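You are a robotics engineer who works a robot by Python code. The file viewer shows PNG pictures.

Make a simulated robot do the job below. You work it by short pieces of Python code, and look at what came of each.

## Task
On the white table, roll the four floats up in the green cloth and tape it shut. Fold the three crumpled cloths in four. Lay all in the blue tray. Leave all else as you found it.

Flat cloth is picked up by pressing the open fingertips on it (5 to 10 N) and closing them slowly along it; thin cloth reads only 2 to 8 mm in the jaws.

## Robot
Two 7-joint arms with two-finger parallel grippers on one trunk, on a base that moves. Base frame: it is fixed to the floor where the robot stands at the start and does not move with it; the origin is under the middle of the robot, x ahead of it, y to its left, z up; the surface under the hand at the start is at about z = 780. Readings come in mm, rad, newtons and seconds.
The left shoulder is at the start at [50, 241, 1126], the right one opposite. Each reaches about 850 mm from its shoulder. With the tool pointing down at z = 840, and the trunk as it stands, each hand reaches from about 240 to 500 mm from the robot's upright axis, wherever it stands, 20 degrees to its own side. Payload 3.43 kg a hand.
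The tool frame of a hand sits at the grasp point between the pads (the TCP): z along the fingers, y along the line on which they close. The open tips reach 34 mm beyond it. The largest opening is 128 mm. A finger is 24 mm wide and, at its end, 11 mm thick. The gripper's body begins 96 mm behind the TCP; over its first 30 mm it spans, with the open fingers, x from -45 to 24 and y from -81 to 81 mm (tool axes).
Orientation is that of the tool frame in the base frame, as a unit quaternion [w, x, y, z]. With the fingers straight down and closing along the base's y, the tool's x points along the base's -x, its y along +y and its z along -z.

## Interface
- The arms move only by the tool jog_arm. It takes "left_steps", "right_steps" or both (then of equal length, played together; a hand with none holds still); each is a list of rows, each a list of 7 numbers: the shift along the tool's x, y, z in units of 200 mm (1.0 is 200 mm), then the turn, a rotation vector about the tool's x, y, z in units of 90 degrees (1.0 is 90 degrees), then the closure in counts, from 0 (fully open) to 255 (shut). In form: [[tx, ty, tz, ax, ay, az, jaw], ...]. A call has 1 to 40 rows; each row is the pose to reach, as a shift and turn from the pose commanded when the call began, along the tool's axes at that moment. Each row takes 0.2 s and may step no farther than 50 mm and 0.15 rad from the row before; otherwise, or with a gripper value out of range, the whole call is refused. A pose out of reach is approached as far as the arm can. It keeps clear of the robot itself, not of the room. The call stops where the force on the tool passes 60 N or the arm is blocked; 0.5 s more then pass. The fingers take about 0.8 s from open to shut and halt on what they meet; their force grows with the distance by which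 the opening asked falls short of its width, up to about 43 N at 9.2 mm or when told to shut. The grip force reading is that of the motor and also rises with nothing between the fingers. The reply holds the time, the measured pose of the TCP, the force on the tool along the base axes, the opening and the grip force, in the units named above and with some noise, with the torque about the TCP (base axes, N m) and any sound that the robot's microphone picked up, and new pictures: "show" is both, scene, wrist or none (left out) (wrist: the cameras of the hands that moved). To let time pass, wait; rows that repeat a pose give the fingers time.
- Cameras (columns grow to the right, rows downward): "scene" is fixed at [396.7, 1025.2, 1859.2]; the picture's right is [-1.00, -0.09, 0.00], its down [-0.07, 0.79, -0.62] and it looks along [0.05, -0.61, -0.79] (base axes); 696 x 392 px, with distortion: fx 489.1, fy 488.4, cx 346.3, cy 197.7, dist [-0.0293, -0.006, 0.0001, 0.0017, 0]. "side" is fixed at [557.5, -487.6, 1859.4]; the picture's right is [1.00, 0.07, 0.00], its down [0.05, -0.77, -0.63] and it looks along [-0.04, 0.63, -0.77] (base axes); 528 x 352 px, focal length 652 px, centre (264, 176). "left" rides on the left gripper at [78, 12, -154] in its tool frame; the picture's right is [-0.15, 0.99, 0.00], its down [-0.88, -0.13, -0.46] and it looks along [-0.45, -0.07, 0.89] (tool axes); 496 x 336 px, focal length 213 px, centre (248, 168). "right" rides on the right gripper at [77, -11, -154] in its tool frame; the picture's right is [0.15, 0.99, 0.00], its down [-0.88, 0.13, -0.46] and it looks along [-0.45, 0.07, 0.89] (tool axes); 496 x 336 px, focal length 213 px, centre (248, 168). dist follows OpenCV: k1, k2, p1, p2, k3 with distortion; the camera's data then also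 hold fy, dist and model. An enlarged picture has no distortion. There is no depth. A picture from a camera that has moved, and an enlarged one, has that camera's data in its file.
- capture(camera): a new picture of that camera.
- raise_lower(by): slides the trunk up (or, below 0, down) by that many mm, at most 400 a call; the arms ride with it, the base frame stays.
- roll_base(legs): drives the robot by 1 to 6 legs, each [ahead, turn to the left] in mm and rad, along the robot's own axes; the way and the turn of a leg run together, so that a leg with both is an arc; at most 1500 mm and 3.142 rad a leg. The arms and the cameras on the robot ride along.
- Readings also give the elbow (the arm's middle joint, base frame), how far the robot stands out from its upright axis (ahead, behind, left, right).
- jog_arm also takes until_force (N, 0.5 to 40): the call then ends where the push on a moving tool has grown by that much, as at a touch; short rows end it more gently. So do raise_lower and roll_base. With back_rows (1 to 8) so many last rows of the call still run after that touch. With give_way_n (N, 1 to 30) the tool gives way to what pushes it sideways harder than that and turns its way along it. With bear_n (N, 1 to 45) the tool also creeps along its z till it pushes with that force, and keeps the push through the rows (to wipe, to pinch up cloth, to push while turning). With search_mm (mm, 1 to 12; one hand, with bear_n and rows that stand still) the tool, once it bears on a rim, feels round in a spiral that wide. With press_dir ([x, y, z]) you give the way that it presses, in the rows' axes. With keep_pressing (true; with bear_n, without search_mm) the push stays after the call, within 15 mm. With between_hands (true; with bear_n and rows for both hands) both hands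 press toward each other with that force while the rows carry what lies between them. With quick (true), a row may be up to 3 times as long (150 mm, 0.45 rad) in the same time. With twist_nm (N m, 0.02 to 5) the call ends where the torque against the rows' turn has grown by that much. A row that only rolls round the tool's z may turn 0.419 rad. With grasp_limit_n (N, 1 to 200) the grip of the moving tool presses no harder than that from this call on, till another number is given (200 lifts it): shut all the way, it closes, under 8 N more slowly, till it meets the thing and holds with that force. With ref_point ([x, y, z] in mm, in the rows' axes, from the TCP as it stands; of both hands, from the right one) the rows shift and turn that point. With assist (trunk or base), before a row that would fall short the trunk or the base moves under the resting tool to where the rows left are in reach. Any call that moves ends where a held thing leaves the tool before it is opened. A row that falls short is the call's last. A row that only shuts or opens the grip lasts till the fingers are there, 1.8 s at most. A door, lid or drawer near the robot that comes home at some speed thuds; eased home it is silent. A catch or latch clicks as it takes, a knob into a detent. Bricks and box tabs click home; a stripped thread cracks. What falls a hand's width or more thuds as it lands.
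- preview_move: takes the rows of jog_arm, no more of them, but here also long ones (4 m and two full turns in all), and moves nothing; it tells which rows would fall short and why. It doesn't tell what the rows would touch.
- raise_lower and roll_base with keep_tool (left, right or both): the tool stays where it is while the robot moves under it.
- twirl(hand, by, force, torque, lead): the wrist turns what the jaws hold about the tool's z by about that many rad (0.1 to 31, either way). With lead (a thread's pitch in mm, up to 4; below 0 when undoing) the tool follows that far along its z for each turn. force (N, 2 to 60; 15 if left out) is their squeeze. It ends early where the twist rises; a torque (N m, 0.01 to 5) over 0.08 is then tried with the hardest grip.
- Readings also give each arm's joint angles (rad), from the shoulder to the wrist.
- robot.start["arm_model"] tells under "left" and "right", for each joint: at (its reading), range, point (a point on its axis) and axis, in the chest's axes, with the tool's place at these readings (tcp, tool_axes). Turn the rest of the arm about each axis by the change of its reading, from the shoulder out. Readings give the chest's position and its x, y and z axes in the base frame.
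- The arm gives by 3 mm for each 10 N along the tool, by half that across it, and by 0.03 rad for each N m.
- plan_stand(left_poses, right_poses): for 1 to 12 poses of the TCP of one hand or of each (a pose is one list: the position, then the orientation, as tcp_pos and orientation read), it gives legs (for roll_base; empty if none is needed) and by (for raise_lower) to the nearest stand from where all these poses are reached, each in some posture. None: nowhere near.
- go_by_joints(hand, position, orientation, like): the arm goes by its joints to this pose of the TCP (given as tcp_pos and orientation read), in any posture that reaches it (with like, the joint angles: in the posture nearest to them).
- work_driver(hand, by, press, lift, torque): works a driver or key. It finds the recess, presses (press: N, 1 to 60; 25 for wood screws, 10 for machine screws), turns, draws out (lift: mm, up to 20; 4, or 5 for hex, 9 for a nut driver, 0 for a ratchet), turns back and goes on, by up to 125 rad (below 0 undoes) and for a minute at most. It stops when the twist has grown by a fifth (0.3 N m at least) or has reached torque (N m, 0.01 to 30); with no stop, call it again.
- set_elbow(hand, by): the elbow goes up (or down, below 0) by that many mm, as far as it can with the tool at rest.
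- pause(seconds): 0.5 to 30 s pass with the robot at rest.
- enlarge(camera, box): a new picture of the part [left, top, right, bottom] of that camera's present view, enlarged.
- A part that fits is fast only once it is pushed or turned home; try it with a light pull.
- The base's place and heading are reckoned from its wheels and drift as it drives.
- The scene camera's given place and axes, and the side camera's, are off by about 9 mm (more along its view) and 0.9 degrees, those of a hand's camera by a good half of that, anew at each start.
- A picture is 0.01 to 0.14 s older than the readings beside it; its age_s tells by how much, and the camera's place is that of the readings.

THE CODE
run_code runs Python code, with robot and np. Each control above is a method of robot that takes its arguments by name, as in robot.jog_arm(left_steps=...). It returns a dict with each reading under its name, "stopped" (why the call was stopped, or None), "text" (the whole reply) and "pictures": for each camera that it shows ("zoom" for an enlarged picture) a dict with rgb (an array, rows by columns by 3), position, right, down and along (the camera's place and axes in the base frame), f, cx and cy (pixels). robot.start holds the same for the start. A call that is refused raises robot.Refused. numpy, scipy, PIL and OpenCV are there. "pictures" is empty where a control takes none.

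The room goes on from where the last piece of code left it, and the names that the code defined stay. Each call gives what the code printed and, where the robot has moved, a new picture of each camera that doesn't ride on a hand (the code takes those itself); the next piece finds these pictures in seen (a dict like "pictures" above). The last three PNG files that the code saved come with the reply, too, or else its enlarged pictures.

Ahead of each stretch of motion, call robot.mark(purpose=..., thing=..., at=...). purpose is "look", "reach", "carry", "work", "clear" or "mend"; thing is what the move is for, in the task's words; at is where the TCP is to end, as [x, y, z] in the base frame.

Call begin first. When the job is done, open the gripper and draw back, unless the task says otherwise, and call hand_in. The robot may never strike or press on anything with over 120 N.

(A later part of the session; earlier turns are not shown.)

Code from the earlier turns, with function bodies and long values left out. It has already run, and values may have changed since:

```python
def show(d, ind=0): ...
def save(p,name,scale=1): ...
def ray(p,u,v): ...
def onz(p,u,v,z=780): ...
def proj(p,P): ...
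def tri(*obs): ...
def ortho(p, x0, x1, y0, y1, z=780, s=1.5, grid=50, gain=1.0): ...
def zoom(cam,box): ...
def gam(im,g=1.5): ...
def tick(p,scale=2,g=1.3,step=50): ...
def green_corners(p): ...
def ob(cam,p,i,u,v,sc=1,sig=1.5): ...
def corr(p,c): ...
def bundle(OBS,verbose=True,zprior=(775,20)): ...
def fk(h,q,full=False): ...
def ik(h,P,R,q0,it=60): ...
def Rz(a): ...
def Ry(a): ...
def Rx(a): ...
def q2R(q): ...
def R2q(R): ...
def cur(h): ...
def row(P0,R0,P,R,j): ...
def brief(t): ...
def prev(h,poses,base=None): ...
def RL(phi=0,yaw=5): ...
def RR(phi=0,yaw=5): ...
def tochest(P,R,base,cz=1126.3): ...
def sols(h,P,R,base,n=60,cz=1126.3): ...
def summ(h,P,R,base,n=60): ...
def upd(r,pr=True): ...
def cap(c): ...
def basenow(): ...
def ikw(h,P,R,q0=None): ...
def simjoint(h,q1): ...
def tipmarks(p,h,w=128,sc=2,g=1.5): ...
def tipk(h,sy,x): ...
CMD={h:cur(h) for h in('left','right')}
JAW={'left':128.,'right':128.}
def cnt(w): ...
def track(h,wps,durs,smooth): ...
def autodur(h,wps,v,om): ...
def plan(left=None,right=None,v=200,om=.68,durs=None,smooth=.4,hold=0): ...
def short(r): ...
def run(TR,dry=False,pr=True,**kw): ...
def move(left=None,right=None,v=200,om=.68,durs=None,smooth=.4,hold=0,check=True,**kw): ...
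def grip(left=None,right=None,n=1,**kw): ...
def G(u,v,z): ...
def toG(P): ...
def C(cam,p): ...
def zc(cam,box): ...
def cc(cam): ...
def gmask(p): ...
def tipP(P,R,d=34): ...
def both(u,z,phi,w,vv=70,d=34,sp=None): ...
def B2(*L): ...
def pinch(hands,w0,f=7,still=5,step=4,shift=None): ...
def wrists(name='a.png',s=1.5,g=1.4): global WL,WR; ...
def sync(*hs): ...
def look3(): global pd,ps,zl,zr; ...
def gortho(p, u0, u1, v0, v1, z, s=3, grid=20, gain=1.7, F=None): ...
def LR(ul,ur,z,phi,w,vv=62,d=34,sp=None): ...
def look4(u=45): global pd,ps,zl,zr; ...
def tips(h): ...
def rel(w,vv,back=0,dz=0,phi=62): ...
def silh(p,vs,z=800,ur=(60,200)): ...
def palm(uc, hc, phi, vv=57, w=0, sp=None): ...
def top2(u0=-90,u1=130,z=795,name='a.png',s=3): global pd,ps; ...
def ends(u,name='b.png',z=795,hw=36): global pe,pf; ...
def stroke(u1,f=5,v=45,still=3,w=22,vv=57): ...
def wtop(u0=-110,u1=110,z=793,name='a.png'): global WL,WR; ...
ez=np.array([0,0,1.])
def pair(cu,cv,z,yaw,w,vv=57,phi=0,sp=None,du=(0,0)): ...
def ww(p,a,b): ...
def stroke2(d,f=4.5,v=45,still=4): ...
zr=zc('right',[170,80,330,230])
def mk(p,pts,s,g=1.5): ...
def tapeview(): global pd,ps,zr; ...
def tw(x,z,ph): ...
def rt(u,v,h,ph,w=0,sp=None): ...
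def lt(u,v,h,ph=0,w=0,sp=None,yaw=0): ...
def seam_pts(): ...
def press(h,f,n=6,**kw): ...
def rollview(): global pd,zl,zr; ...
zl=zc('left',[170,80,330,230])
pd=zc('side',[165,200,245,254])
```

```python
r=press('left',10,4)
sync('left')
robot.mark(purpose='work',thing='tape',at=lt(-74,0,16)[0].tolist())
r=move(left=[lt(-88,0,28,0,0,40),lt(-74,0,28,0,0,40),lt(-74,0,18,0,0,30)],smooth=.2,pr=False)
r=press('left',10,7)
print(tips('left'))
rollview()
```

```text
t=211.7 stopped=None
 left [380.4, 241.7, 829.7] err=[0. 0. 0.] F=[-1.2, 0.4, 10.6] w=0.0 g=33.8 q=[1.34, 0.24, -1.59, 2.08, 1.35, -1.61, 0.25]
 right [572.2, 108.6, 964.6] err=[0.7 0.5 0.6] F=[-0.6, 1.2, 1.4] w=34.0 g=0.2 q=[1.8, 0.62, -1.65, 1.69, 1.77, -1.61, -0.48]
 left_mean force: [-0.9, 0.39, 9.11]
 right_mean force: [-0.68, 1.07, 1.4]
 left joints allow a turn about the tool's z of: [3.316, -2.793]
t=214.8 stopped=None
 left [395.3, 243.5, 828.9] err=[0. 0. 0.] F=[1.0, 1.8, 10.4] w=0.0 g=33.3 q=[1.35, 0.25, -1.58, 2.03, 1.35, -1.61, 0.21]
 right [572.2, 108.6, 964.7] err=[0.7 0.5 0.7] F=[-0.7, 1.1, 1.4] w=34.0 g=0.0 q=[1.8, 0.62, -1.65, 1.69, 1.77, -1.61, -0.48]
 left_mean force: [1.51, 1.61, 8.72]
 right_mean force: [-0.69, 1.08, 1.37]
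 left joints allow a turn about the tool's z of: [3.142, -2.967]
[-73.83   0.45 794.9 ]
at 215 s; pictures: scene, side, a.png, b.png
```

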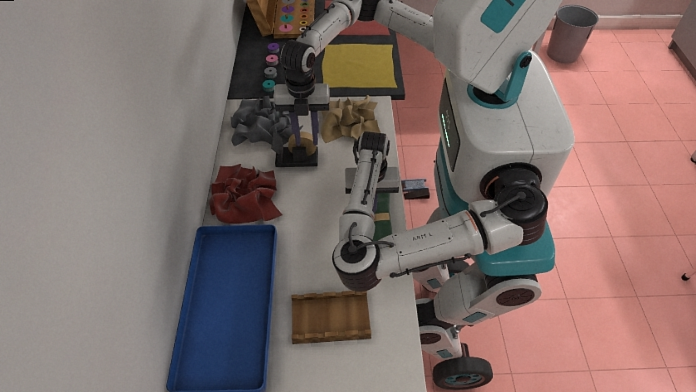

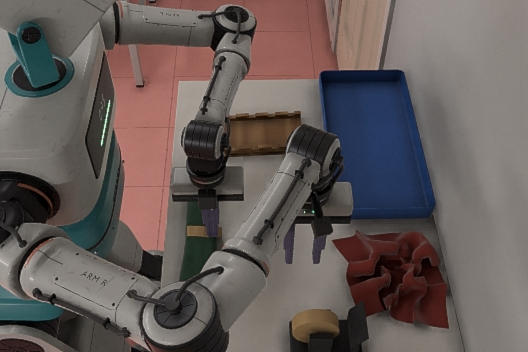

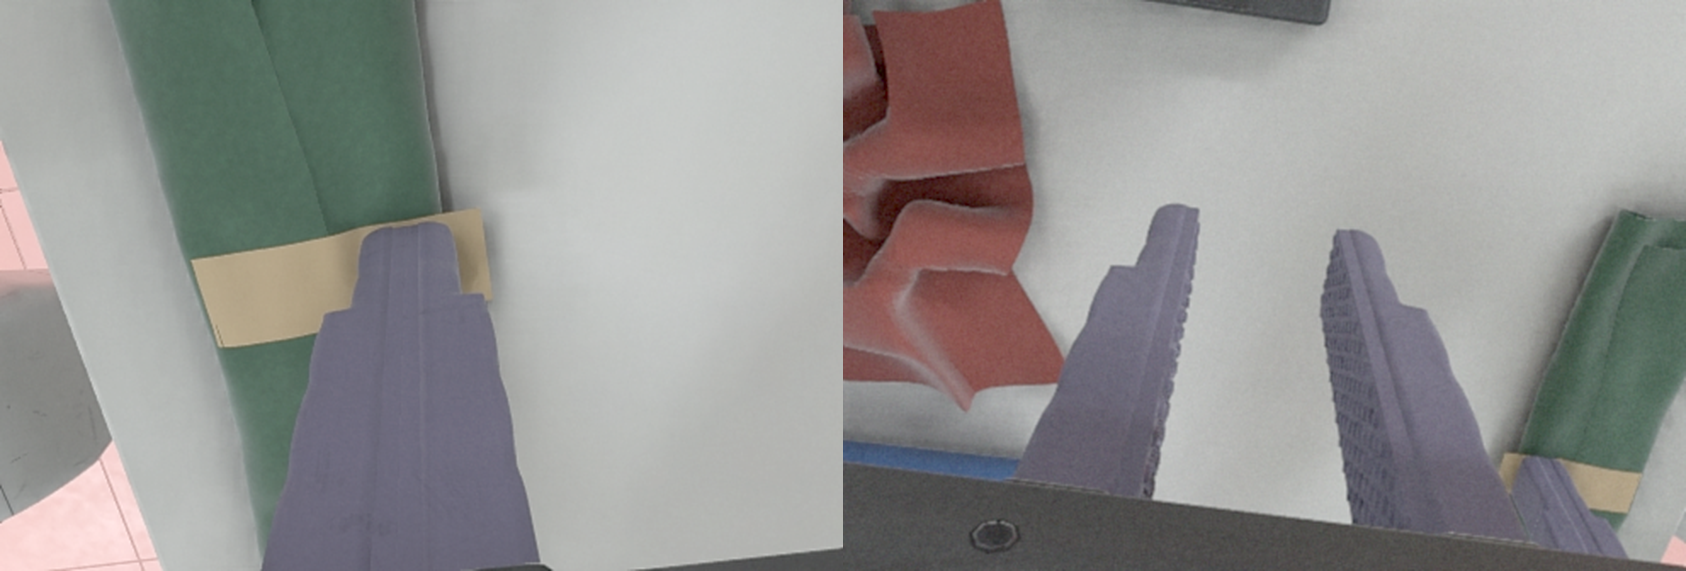

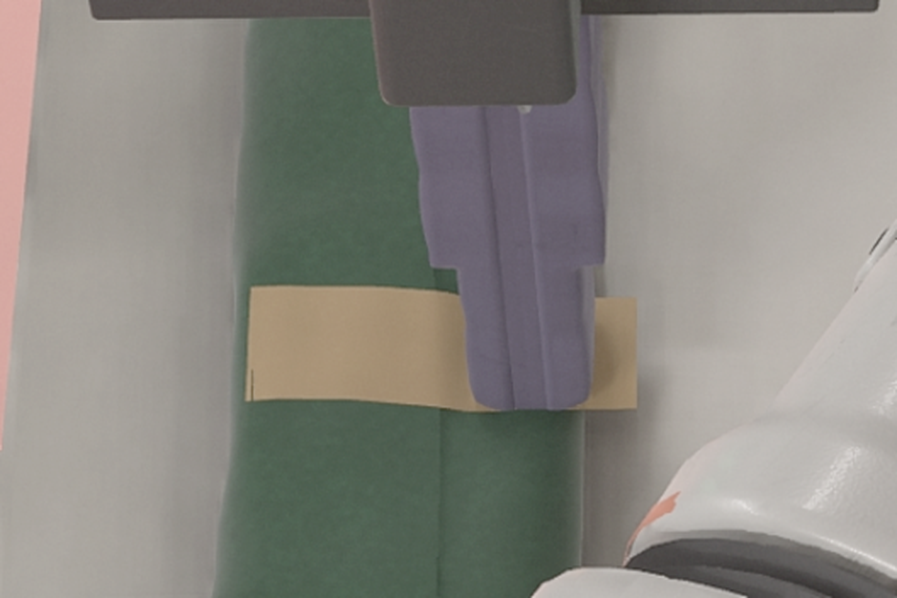

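```python
sync('left')
robot.mark(purpose='reach',thing='taped roll',at=lt(-98,0,3.5)[0].tolist())
r=move(left=[lt(-75,0,34,0,0,50),lt(-98,0,36,0,74,30),lt(-98,0,36,0,74),lt(-98,0,3.5,0,74,40)],smooth=.2)
rollview()
```

```text
t=217.9 stopped=None
 left [371.0, 241.0, 814.7] err=[-0.1 -0.2 -2.8] F=[0.9, 0.2, 1.4] w=74.0 g=0.1 q=[1.31, 0.24, -1.62, 2.1, 1.29, -1.6, 0.28]
 right [572.5, 108.5, 964.6] err=[1.  0.4 0.6] F=[-0.6, -0.1, 0.9] w=34.0 g=0.1 q=[1.8, 0.62, -1.65, 1.69, 1.77, -1.61, -0.48]
 left joints allow a turn about the tool's z of: [3.316, -2.793]
at 218 s; pictures: scene, side, a.png, b.png
```

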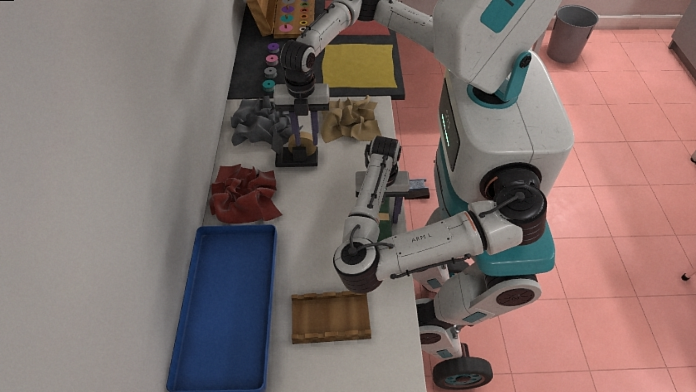

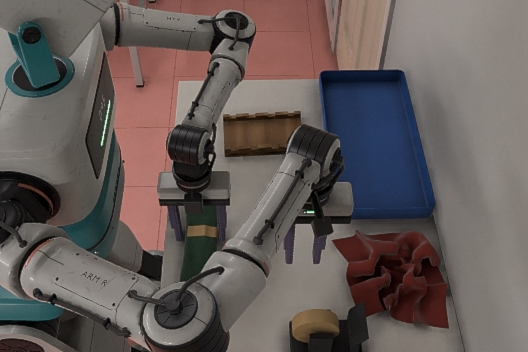

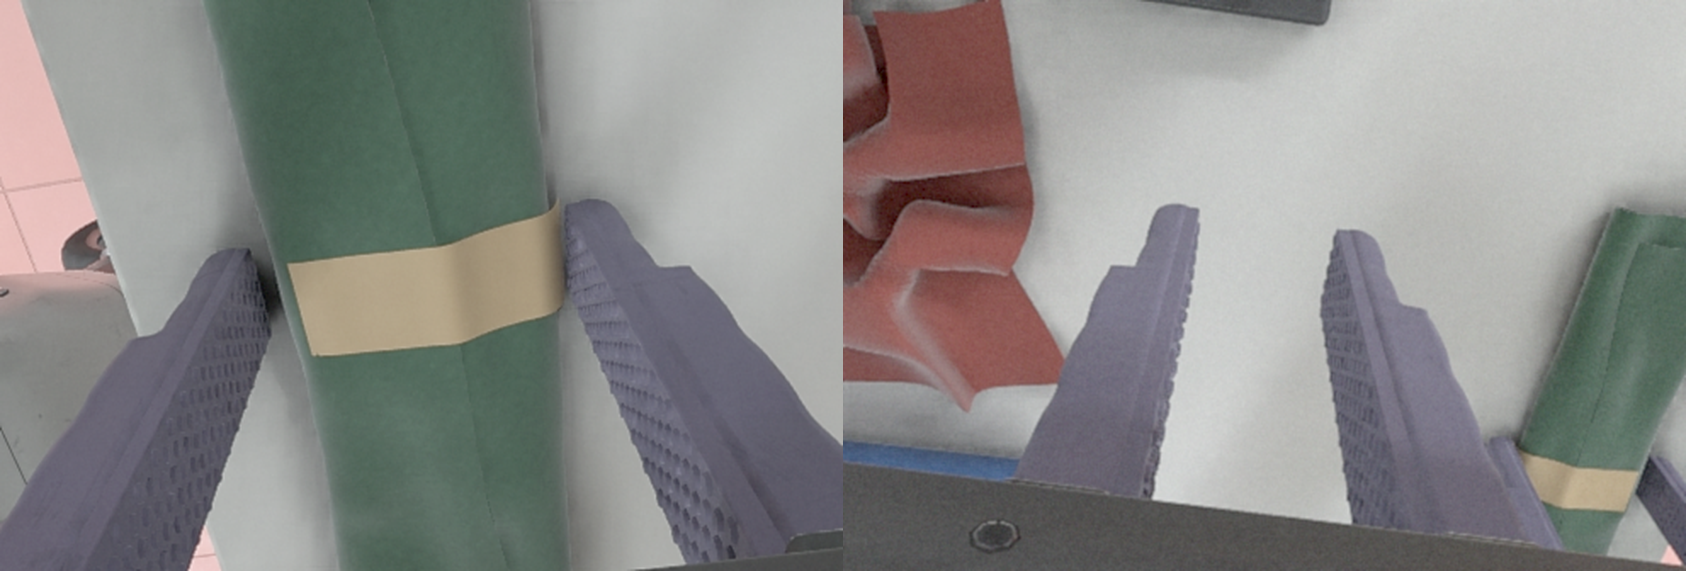

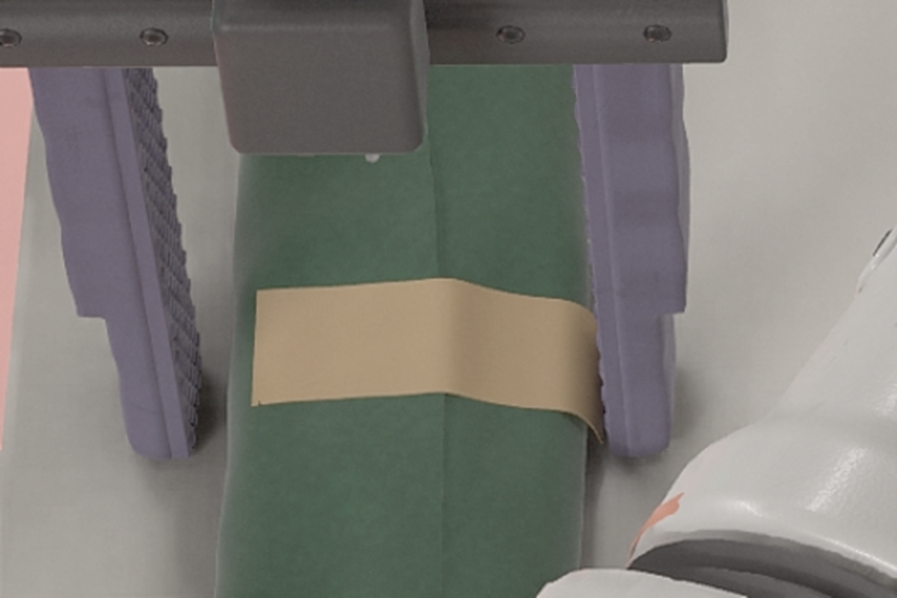

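```python
sync('left')
P,R=CMD['left']
r=run({'left':[(P+ez*1,R,w) for w in (62,50,40,30,20,10,0,0)]},grasp_limit_n=12)
rollview()
```

```text
t=222.6 stopped=None
 left [374.9, 241.4, 816.3] err=[3.9 0.4 0.6] F=[6.9, 0.0, 2.2] w=25.5 g=10.1 q=[1.31, 0.24, -1.62, 2.1, 1.29, -1.6, 0.28]
 right [572.5, 108.6, 964.1] err=[1.  0.5 0.1] F=[-0.6, -0.5, 0.0] w=34.0 g=0.2 q=[1.8, 0.62, -1.65, 1.7, 1.77, -1.61, -0.48]
 left_mean force: [-0.22, 0.15, 1.39]
 right_mean force: [-0.56, 0.05, 0.82]
 left joints allow a turn about the tool's z of: [3.316, -2.793]
at 223 s; pictures: scene, side, a.png, b.png
```

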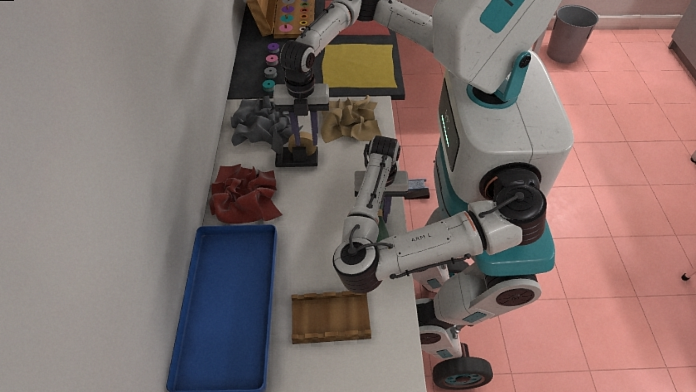

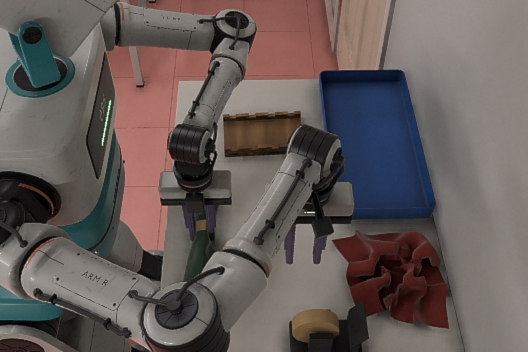

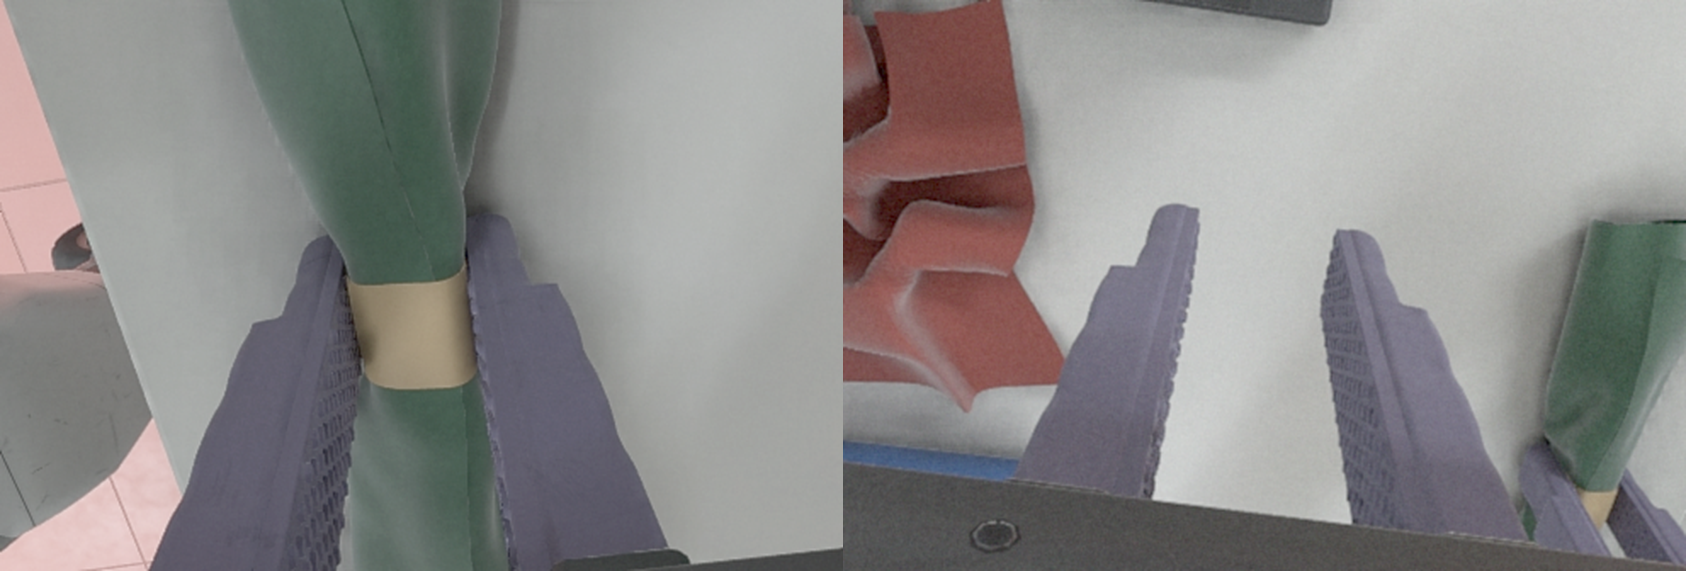

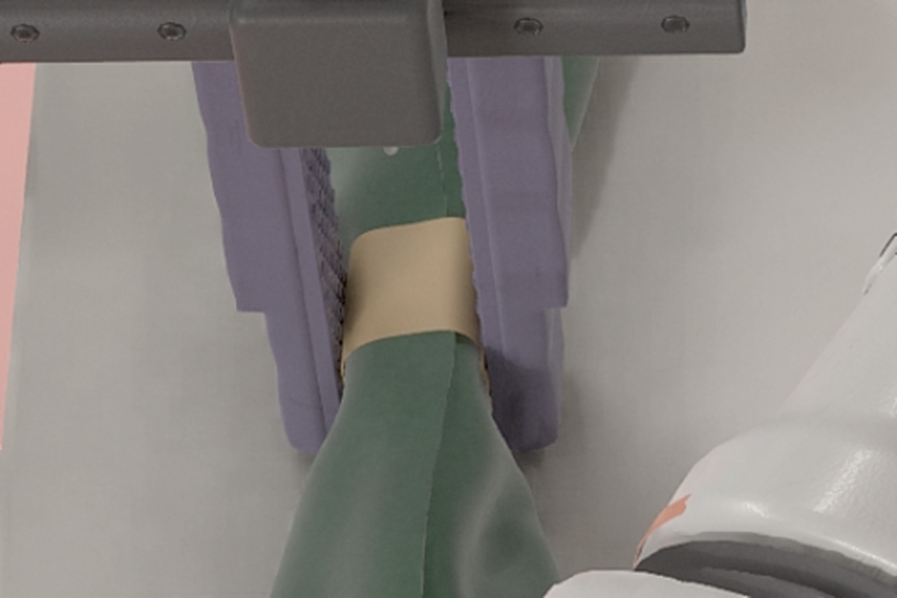

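```python
pd=zc('side',[300,55,460,235]); ps=zc('scene',[150,215,300,392])
save(np.concatenate([gortho(pd,150,410,0,500,783,2,20,1.5),gortho(ps,150,410,0,500,783,2,20,1.5)],1),'a.png')
save(np.concatenate([gortho(pd,150,410,0,500,825,2,20,1.5),gortho(ps,150,410,0,500,825,2,20,1.5)],1),'b.png')
```

```text
at 223 s; pictures: a.png, b.png
```

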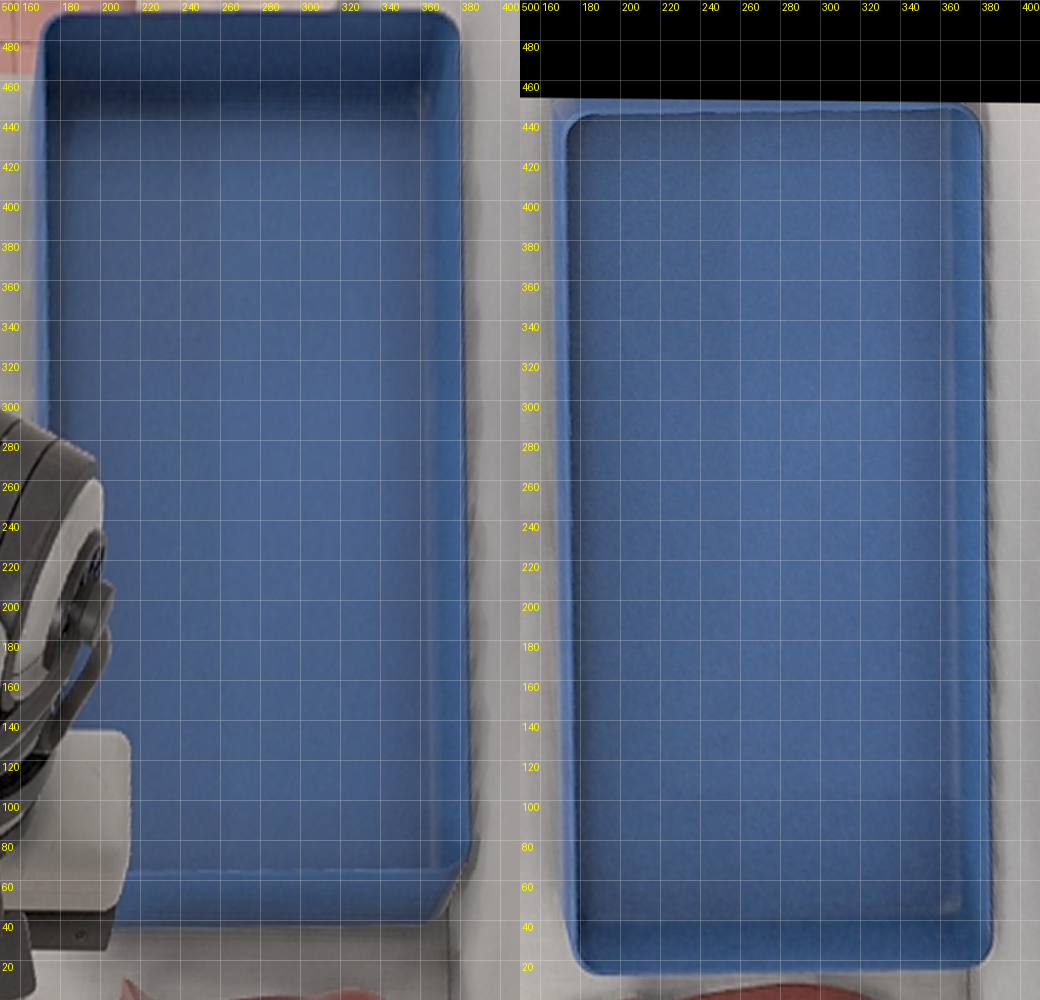

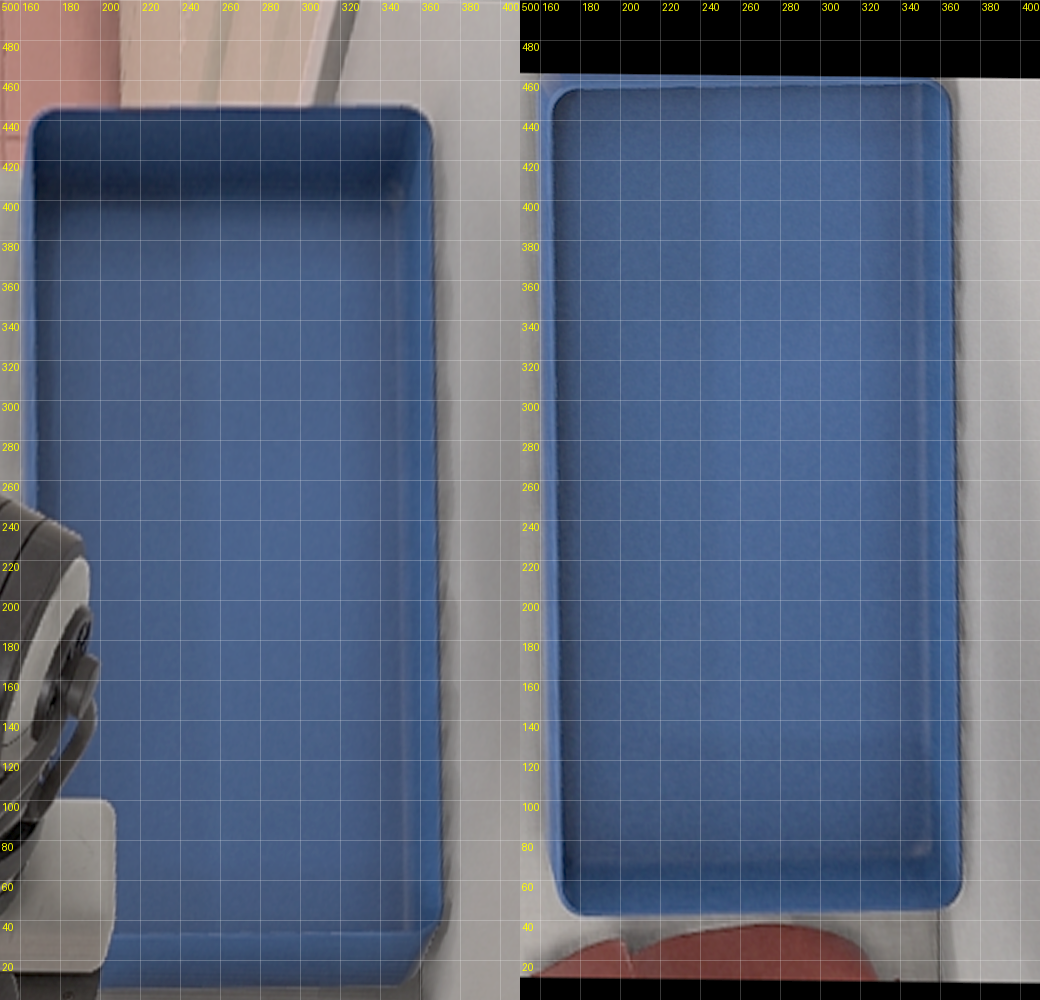

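```python
robot.mark(purpose='carry',thing='taped roll',at=lt(329,290,15,25)[0].tolist())
r=move(left=[lt(-96,0,30,0,0,50),lt(-70,20,85,0,0,90)])
pd=zc('side',[150,130,290,300]); ps=zc('scene',[320,160,430,290])
save(np.concatenate([tick(pd,2,1.7),tick(ps,704/ps['rgb'].shape[0],1.7)],1),'b.png')
```

```text
t=224.3 stopped=stopped in row 8 (left hand): the held thing left the tool; the commanded pose is now the measured one
 left [392.4, 259.6, 887.5] err=[0. 0. 0.] F=[1.5, 1.4, 0.4] w=7.5 g=0.2 q=[1.43, 0.3, -1.46, 2.11, 1.49, -1.7, 0.21]
 right [572.0, 108.7, 964.2] err=[0.5 0.6 0.2] F=[-0.3, -0.8, 0.5] w=34.0 g=0.0 q=[1.8, 0.62, -1.65, 1.7, 1.77, -1.61, -0.48]
 left joints allow a turn about the tool's z of: [3.142, -2.793]
 stopped in row 8 (left hand): the held thing left the tool; the commanded pose is now the measured one
at 224 s; pictures: scene, side
```

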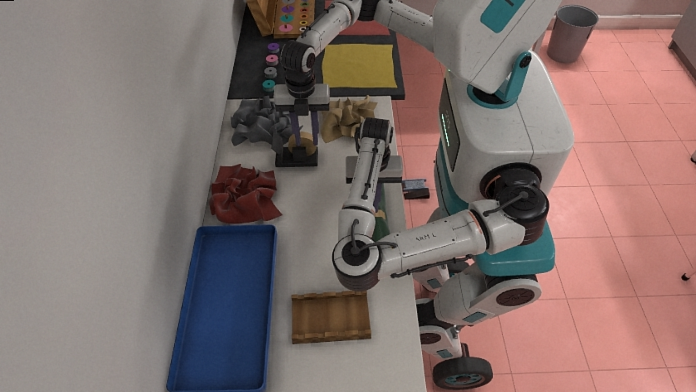

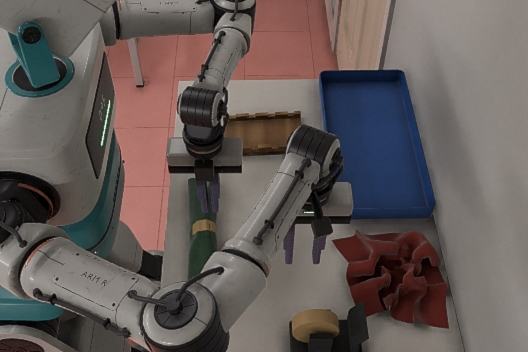

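```python
print(r['text'][-400:])
save(np.concatenate([tick(pd,2,1.7),tick(ps,704/ps['rgb'].shape[0],1.7)],1),'b.png')
WL=cc('left'); save(np.concatenate([gortho(WL,-180,0,-160,160,797,3),gortho(pd,-180,0,-160,160,797,3)],1),'a.png')
save(tick(zoom('side',[175,205,240,250]),1.8,1.7),'c.png')
```

```text
urn about the tool's z of: [3.142, -2.793]
trunk travel left (down, up): [-297.0, 104.0]
robot x, y, heading: [94.2, 211.0, 0.096]
stands out: [530.0, 280.0, 370.0, 470.0]
chest position: [94.0, 212.2, 1126.2]
chest axes: [[0.9951, 0.0986, 0.0], [-0.0986, 0.9951, -0.0002], [-0.0001, 0.0002, 1.0]]
stopped in row 8 (left hand): the held thing left the tool; the commanded pose is now the measured one
at 226 s; pictures: a.png, c.png
```

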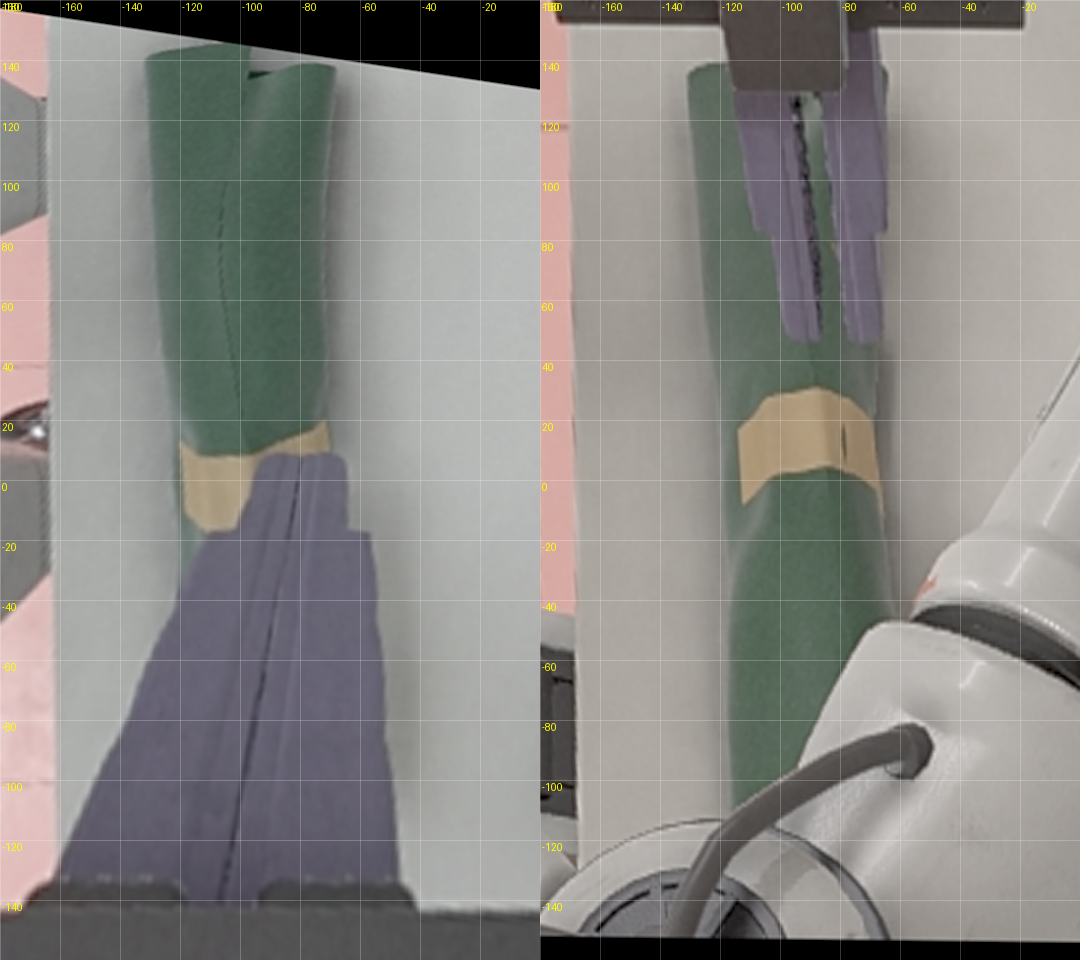

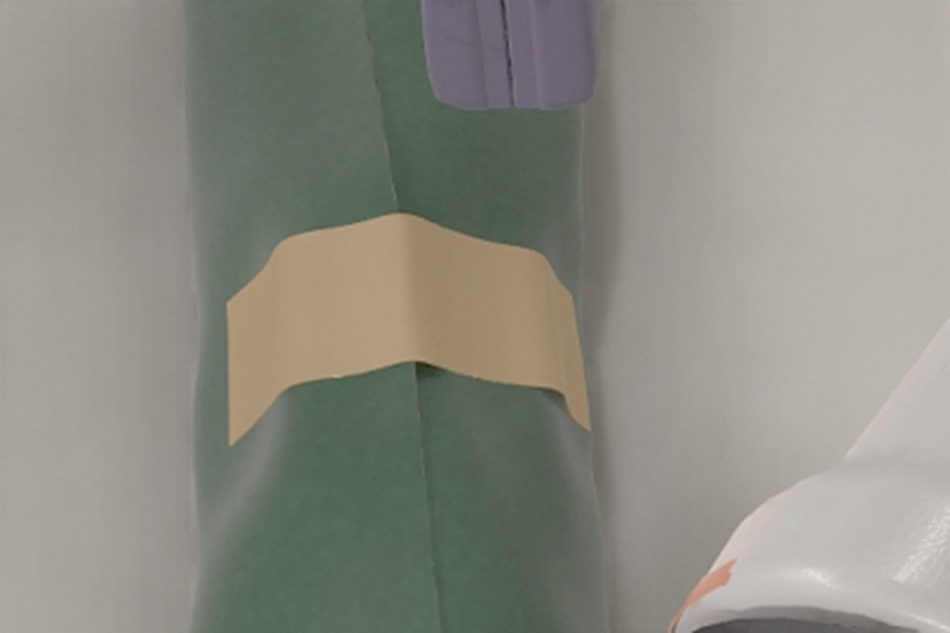

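```python
sync('left'); JAW['left']=0
robot.mark(purpose='mend',thing='taped roll',at=lt(-93,2,16)[0].tolist())
r=move(left=[lt(-93,2,62,0,66,25),lt(-93,2,16,0,66,50)],grasp_limit_n=200,pr=False)
r=grip(left=36,pr=False)
r=grip(left=0,n=2,grasp_limit_n=18)
r=upd(robot.pause(seconds=.6),False); print(short(r))
rollview()
```

```text
t=236.1 stopped=None
 left [375.4, 243.6, 830.3] err=[-0.5 -0.   0.3] F=[2.0, 1.5, 2.2] w=15.2 g=16.6 q=[1.33, 0.25, -1.58, 2.1, 1.33, -1.63, 0.26]
 right [572.0, 108.5, 964.2] err=[0.5 0.4 0.2] F=[-0.3, -0.8, 0.4] w=34.0 g=0.0 q=[1.8, 0.62, -1.65, 1.7, 1.77, -1.61, -0.48]
 left_mean force: [1.85, 1.26, 1.19]
 right_mean force: [-0.27, -0.81, 0.41]
 left joints allow a turn about the tool's z of: [3.316, -2.793]
t=236.7 stopped=None
 left [375.4, 243.7, 830.3] err=[-0.5  0.1  0.3] F=[2.1, 1.3, 2.2] w=15.2 g=16.4 q=[1.33, 0.25, -1.58, 2.1, 1.34, -1.63, 0.26]
 right [572.0, 108.5, 964.1] err=[0.5 0.4 0.1] F=[-0.2, -0.8, 0.5] w=34.0 g=0.2 q=[1.8, 0.62, -1.65, 1.7, 1.77, -1.61, -0.48]
 left_mean force: [2.07, 1.36, 2.16]
 right_mean force: [-0.28, -0.81, 0.41]
at 237 s; pictures: scene, side, a.png, b.png
```

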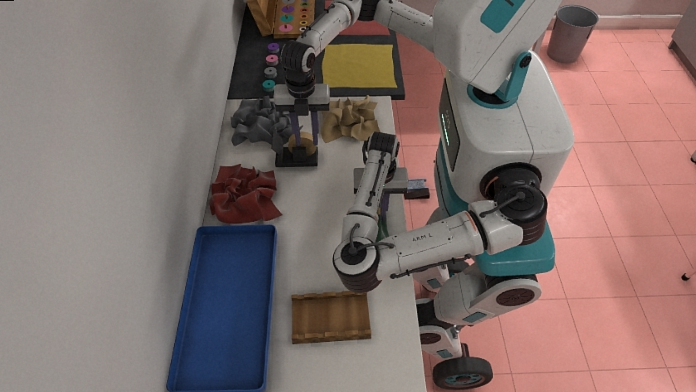

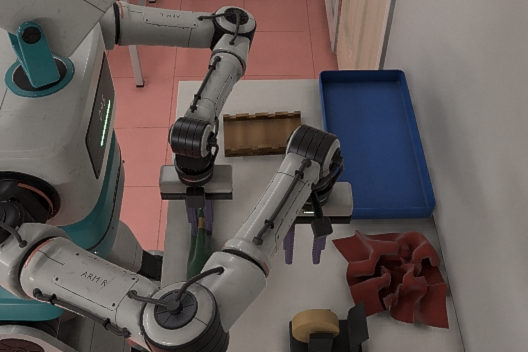

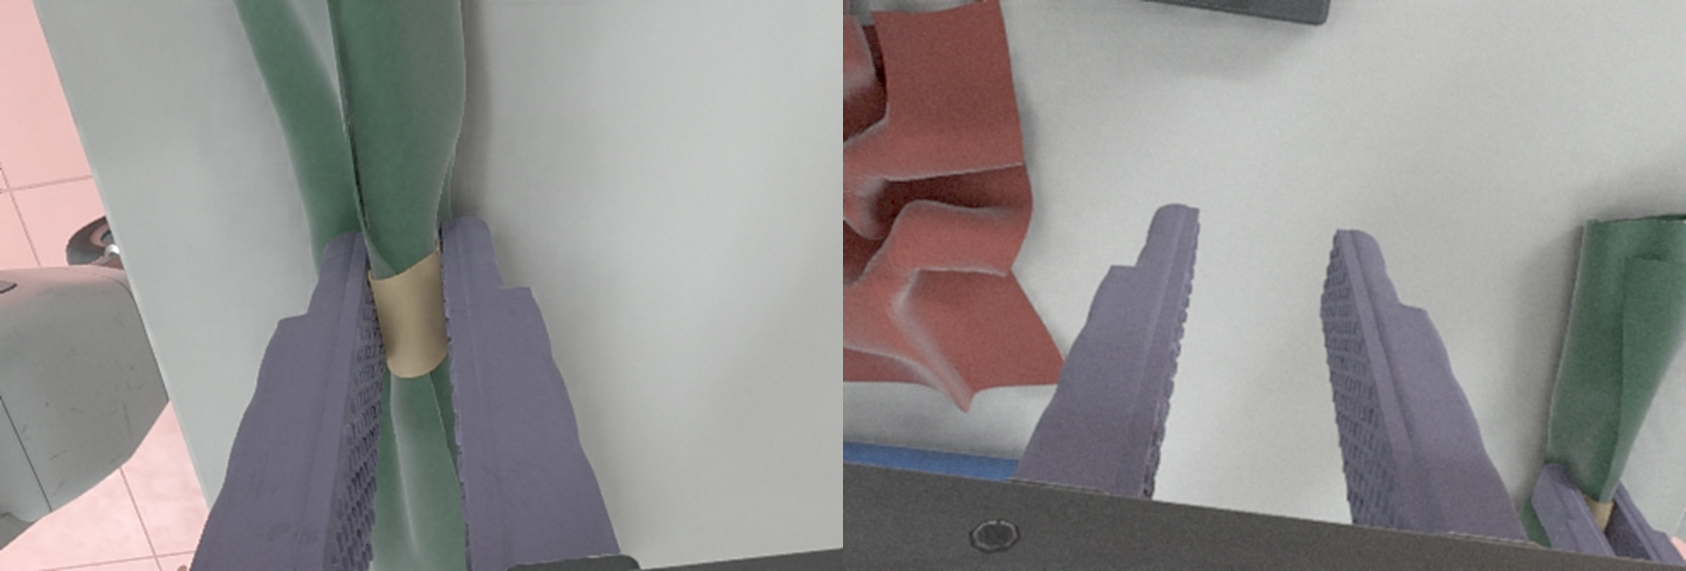

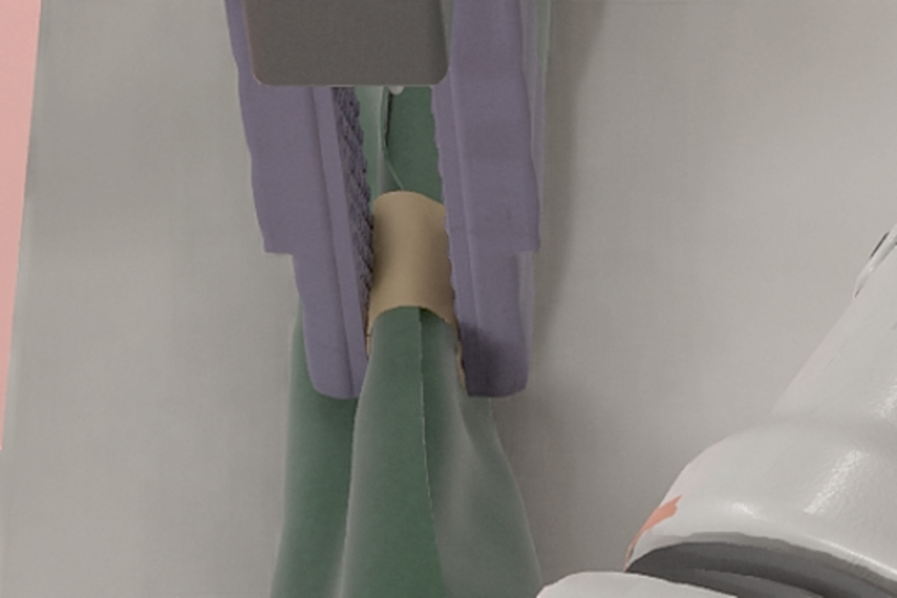

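```python
robot.mark(purpose='carry',thing='taped roll',at=lt(329,290,27,25)[0].tolist())
r=move(left=[lt(-93,2,32,0,0,25),lt(-80,12,62,0,0,50)])
pd=zc('side',[150,140,280,300]); ps=zc('scene',[320,160,430,290])
save(np.concatenate([tick(pd,2,1.7),tick(ps,704/ps['rgb'].shape[0],1.7)],1),'b.png'); save(tick(cap('right'),2),'a.png')
```

```text
t=238.8 stopped=None
 left [388.2, 254.7, 875.9] err=[ 0.2  0.  -0.1] F=[0.5, 0.3, 0.1] w=15.2 g=17.1 q=[1.4, 0.28, -1.48, 2.11, 1.46, -1.69, 0.23]
 right [572.1, 108.5, 964.1] err=[0.6 0.4 0.1] F=[-0.2, -0.8, 0.4] w=34.0 g=0.1 q=[1.8, 0.62, -1.65, 1.7, 1.77, -1.61, -0.48]
 left joints allow a turn about the tool's z of: [3.142, -2.793]
at 239 s; pictures: scene, side, a.png
```

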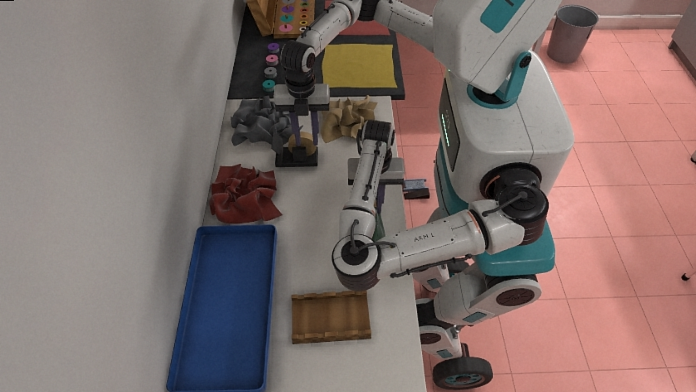

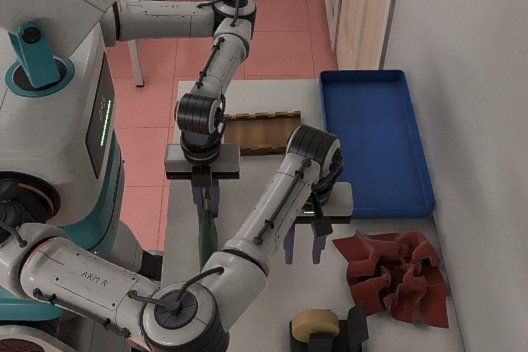

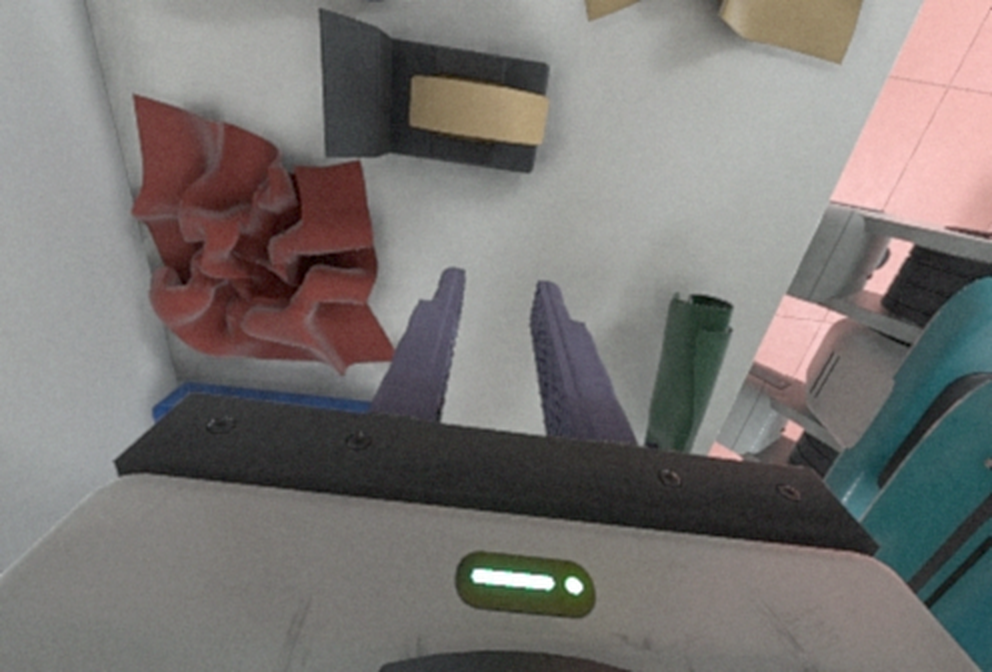

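```python
r=move(left=[lt(-30,60,108,5,0,110),lt(250,270,112,22,0,140),lt(328,288,100,25,0,90),lt(330,288,52,25,0,55)])
def trayview(name='b.png'):
    global pd,ps
    pd=zc('side',[300,55,460,235]); ps=zc('scene',[150,215,300,392])
    save(np.concatenate([gortho(pd,150,410,0,500,790,2,20,1.5),gortho(ps,150,410,0,500,790,2,20,1.5)],1),name)
trayview(); save(tick(cap('left'),2,1.6),'a.png')
```

```text
t=244.5 stopped=None
 left [758.4, 563.7, 863.0] err=[ 0.3 -0.4  0.2] F=[0.2, 0.7, 2.2] w=15.2 g=16.3 q=[1.39, 0.58, -1.38, 1.03, 1.21, -1.17, -1.11]
 right [572.1, 108.5, 964.1] err=[0.6 0.4 0.1] F=[-1.1, 0.9, 1.5] w=34.0 g=0.0 q=[1.8, 0.62, -1.65, 1.7, 1.77, -1.61, -0.48]
 left joints allow a turn about the tool's z of: [1.92, -4.189]
at 245 s; pictures: scene, side, b.png, a.png
```

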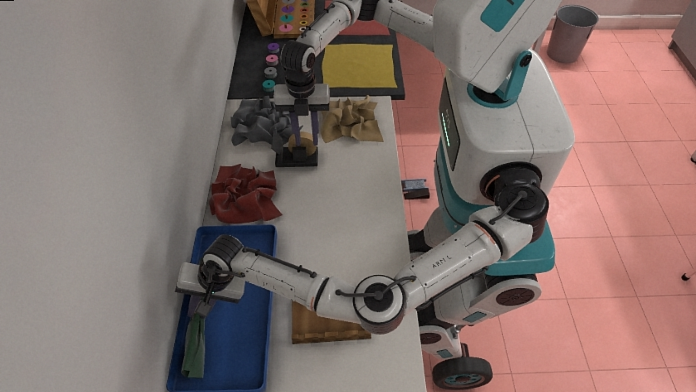

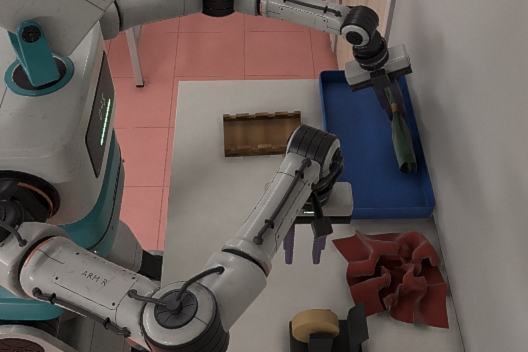

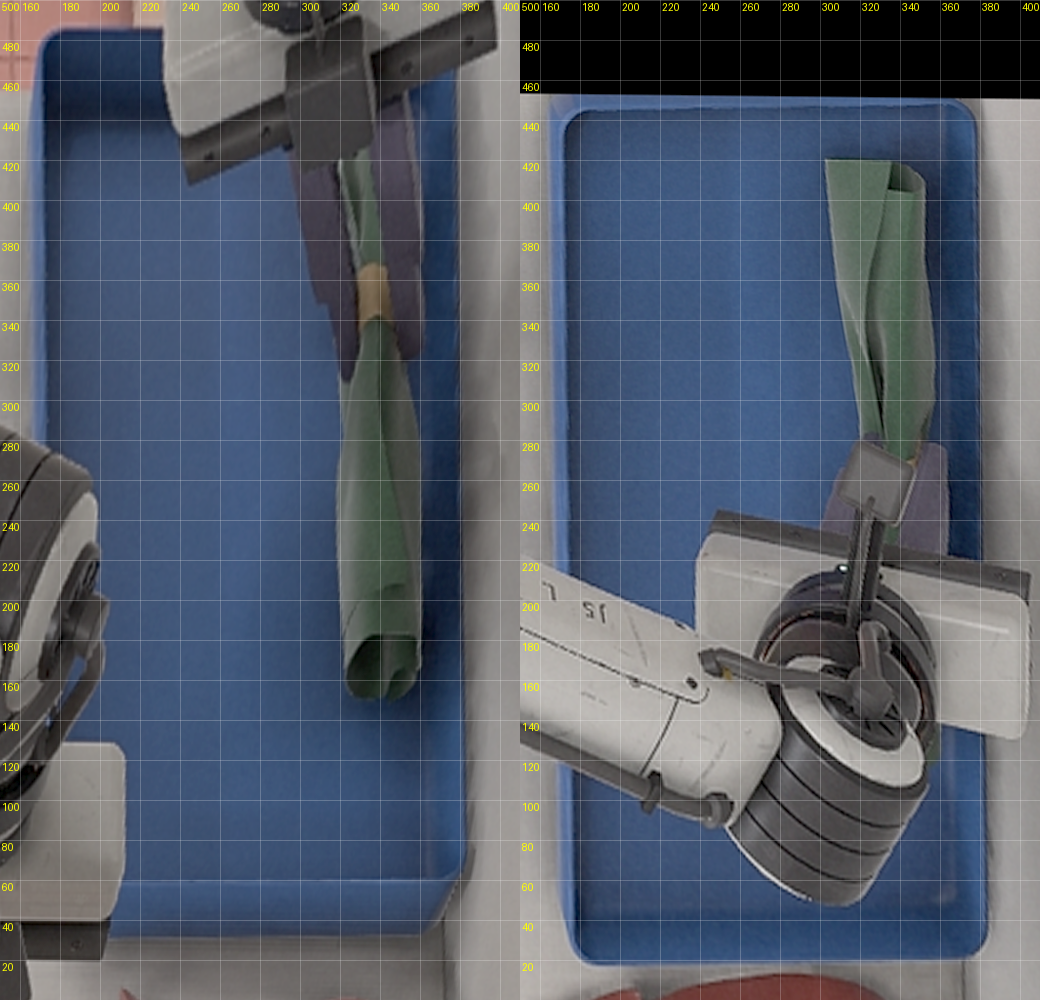

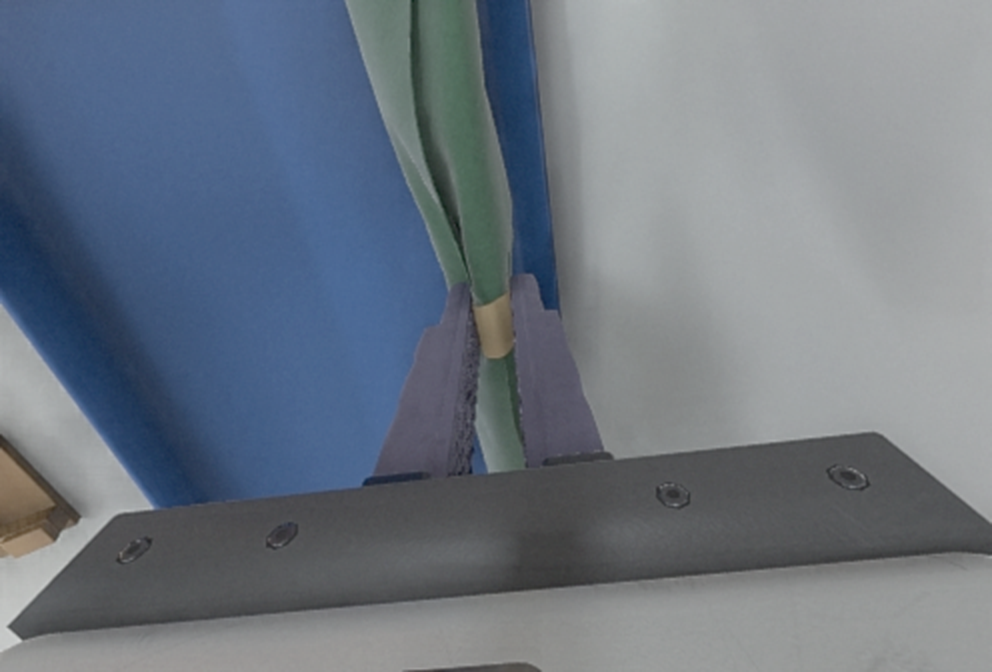

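```python
r=move(left=[lt(334,291,26,24,0,35)],pr=False)
robot.mark(purpose='clear',thing='taped roll',at=lt(280,270,110,20)[0].tolist())
r=grip(left=32,grasp_limit_n=200,pr=False)
r=move(left=[lt(326,291,50,23,34,50),lt(300,280,90,22,34,100),lt(190,130,150,10,34,200)])
trayview(); pe=zc('scene',[160,265,240,392]); pf=zc('side',[370,75,440,190])
save(np.concatenate([tick(pe,2,1.7),tick(pf,2*pe['rgb'].shape[0]/pf['rgb'].shape[0],1.7)],1),'a.png')
```

```text
t=250.0 stopped=None
 left [640.8, 395.3, 963.3] err=[ 0.   0.  -0.2] F=[1.3, 0.9, 0.1] w=32.2 g=0.1 q=[1.58, 0.45, -1.36, 1.42, 1.4, -1.68, -0.64]
 right [572.1, 108.6, 964.1] err=[0.6 0.5 0.1] F=[0.2, 1.1, 0.8] w=34.0 g=0.0 q=[1.8, 0.62, -1.65, 1.7, 1.77, -1.61, -0.48]
 left joints allow a turn about the tool's z of: [2.269, -3.665]
at 250 s; pictures: scene, side, b.png
```

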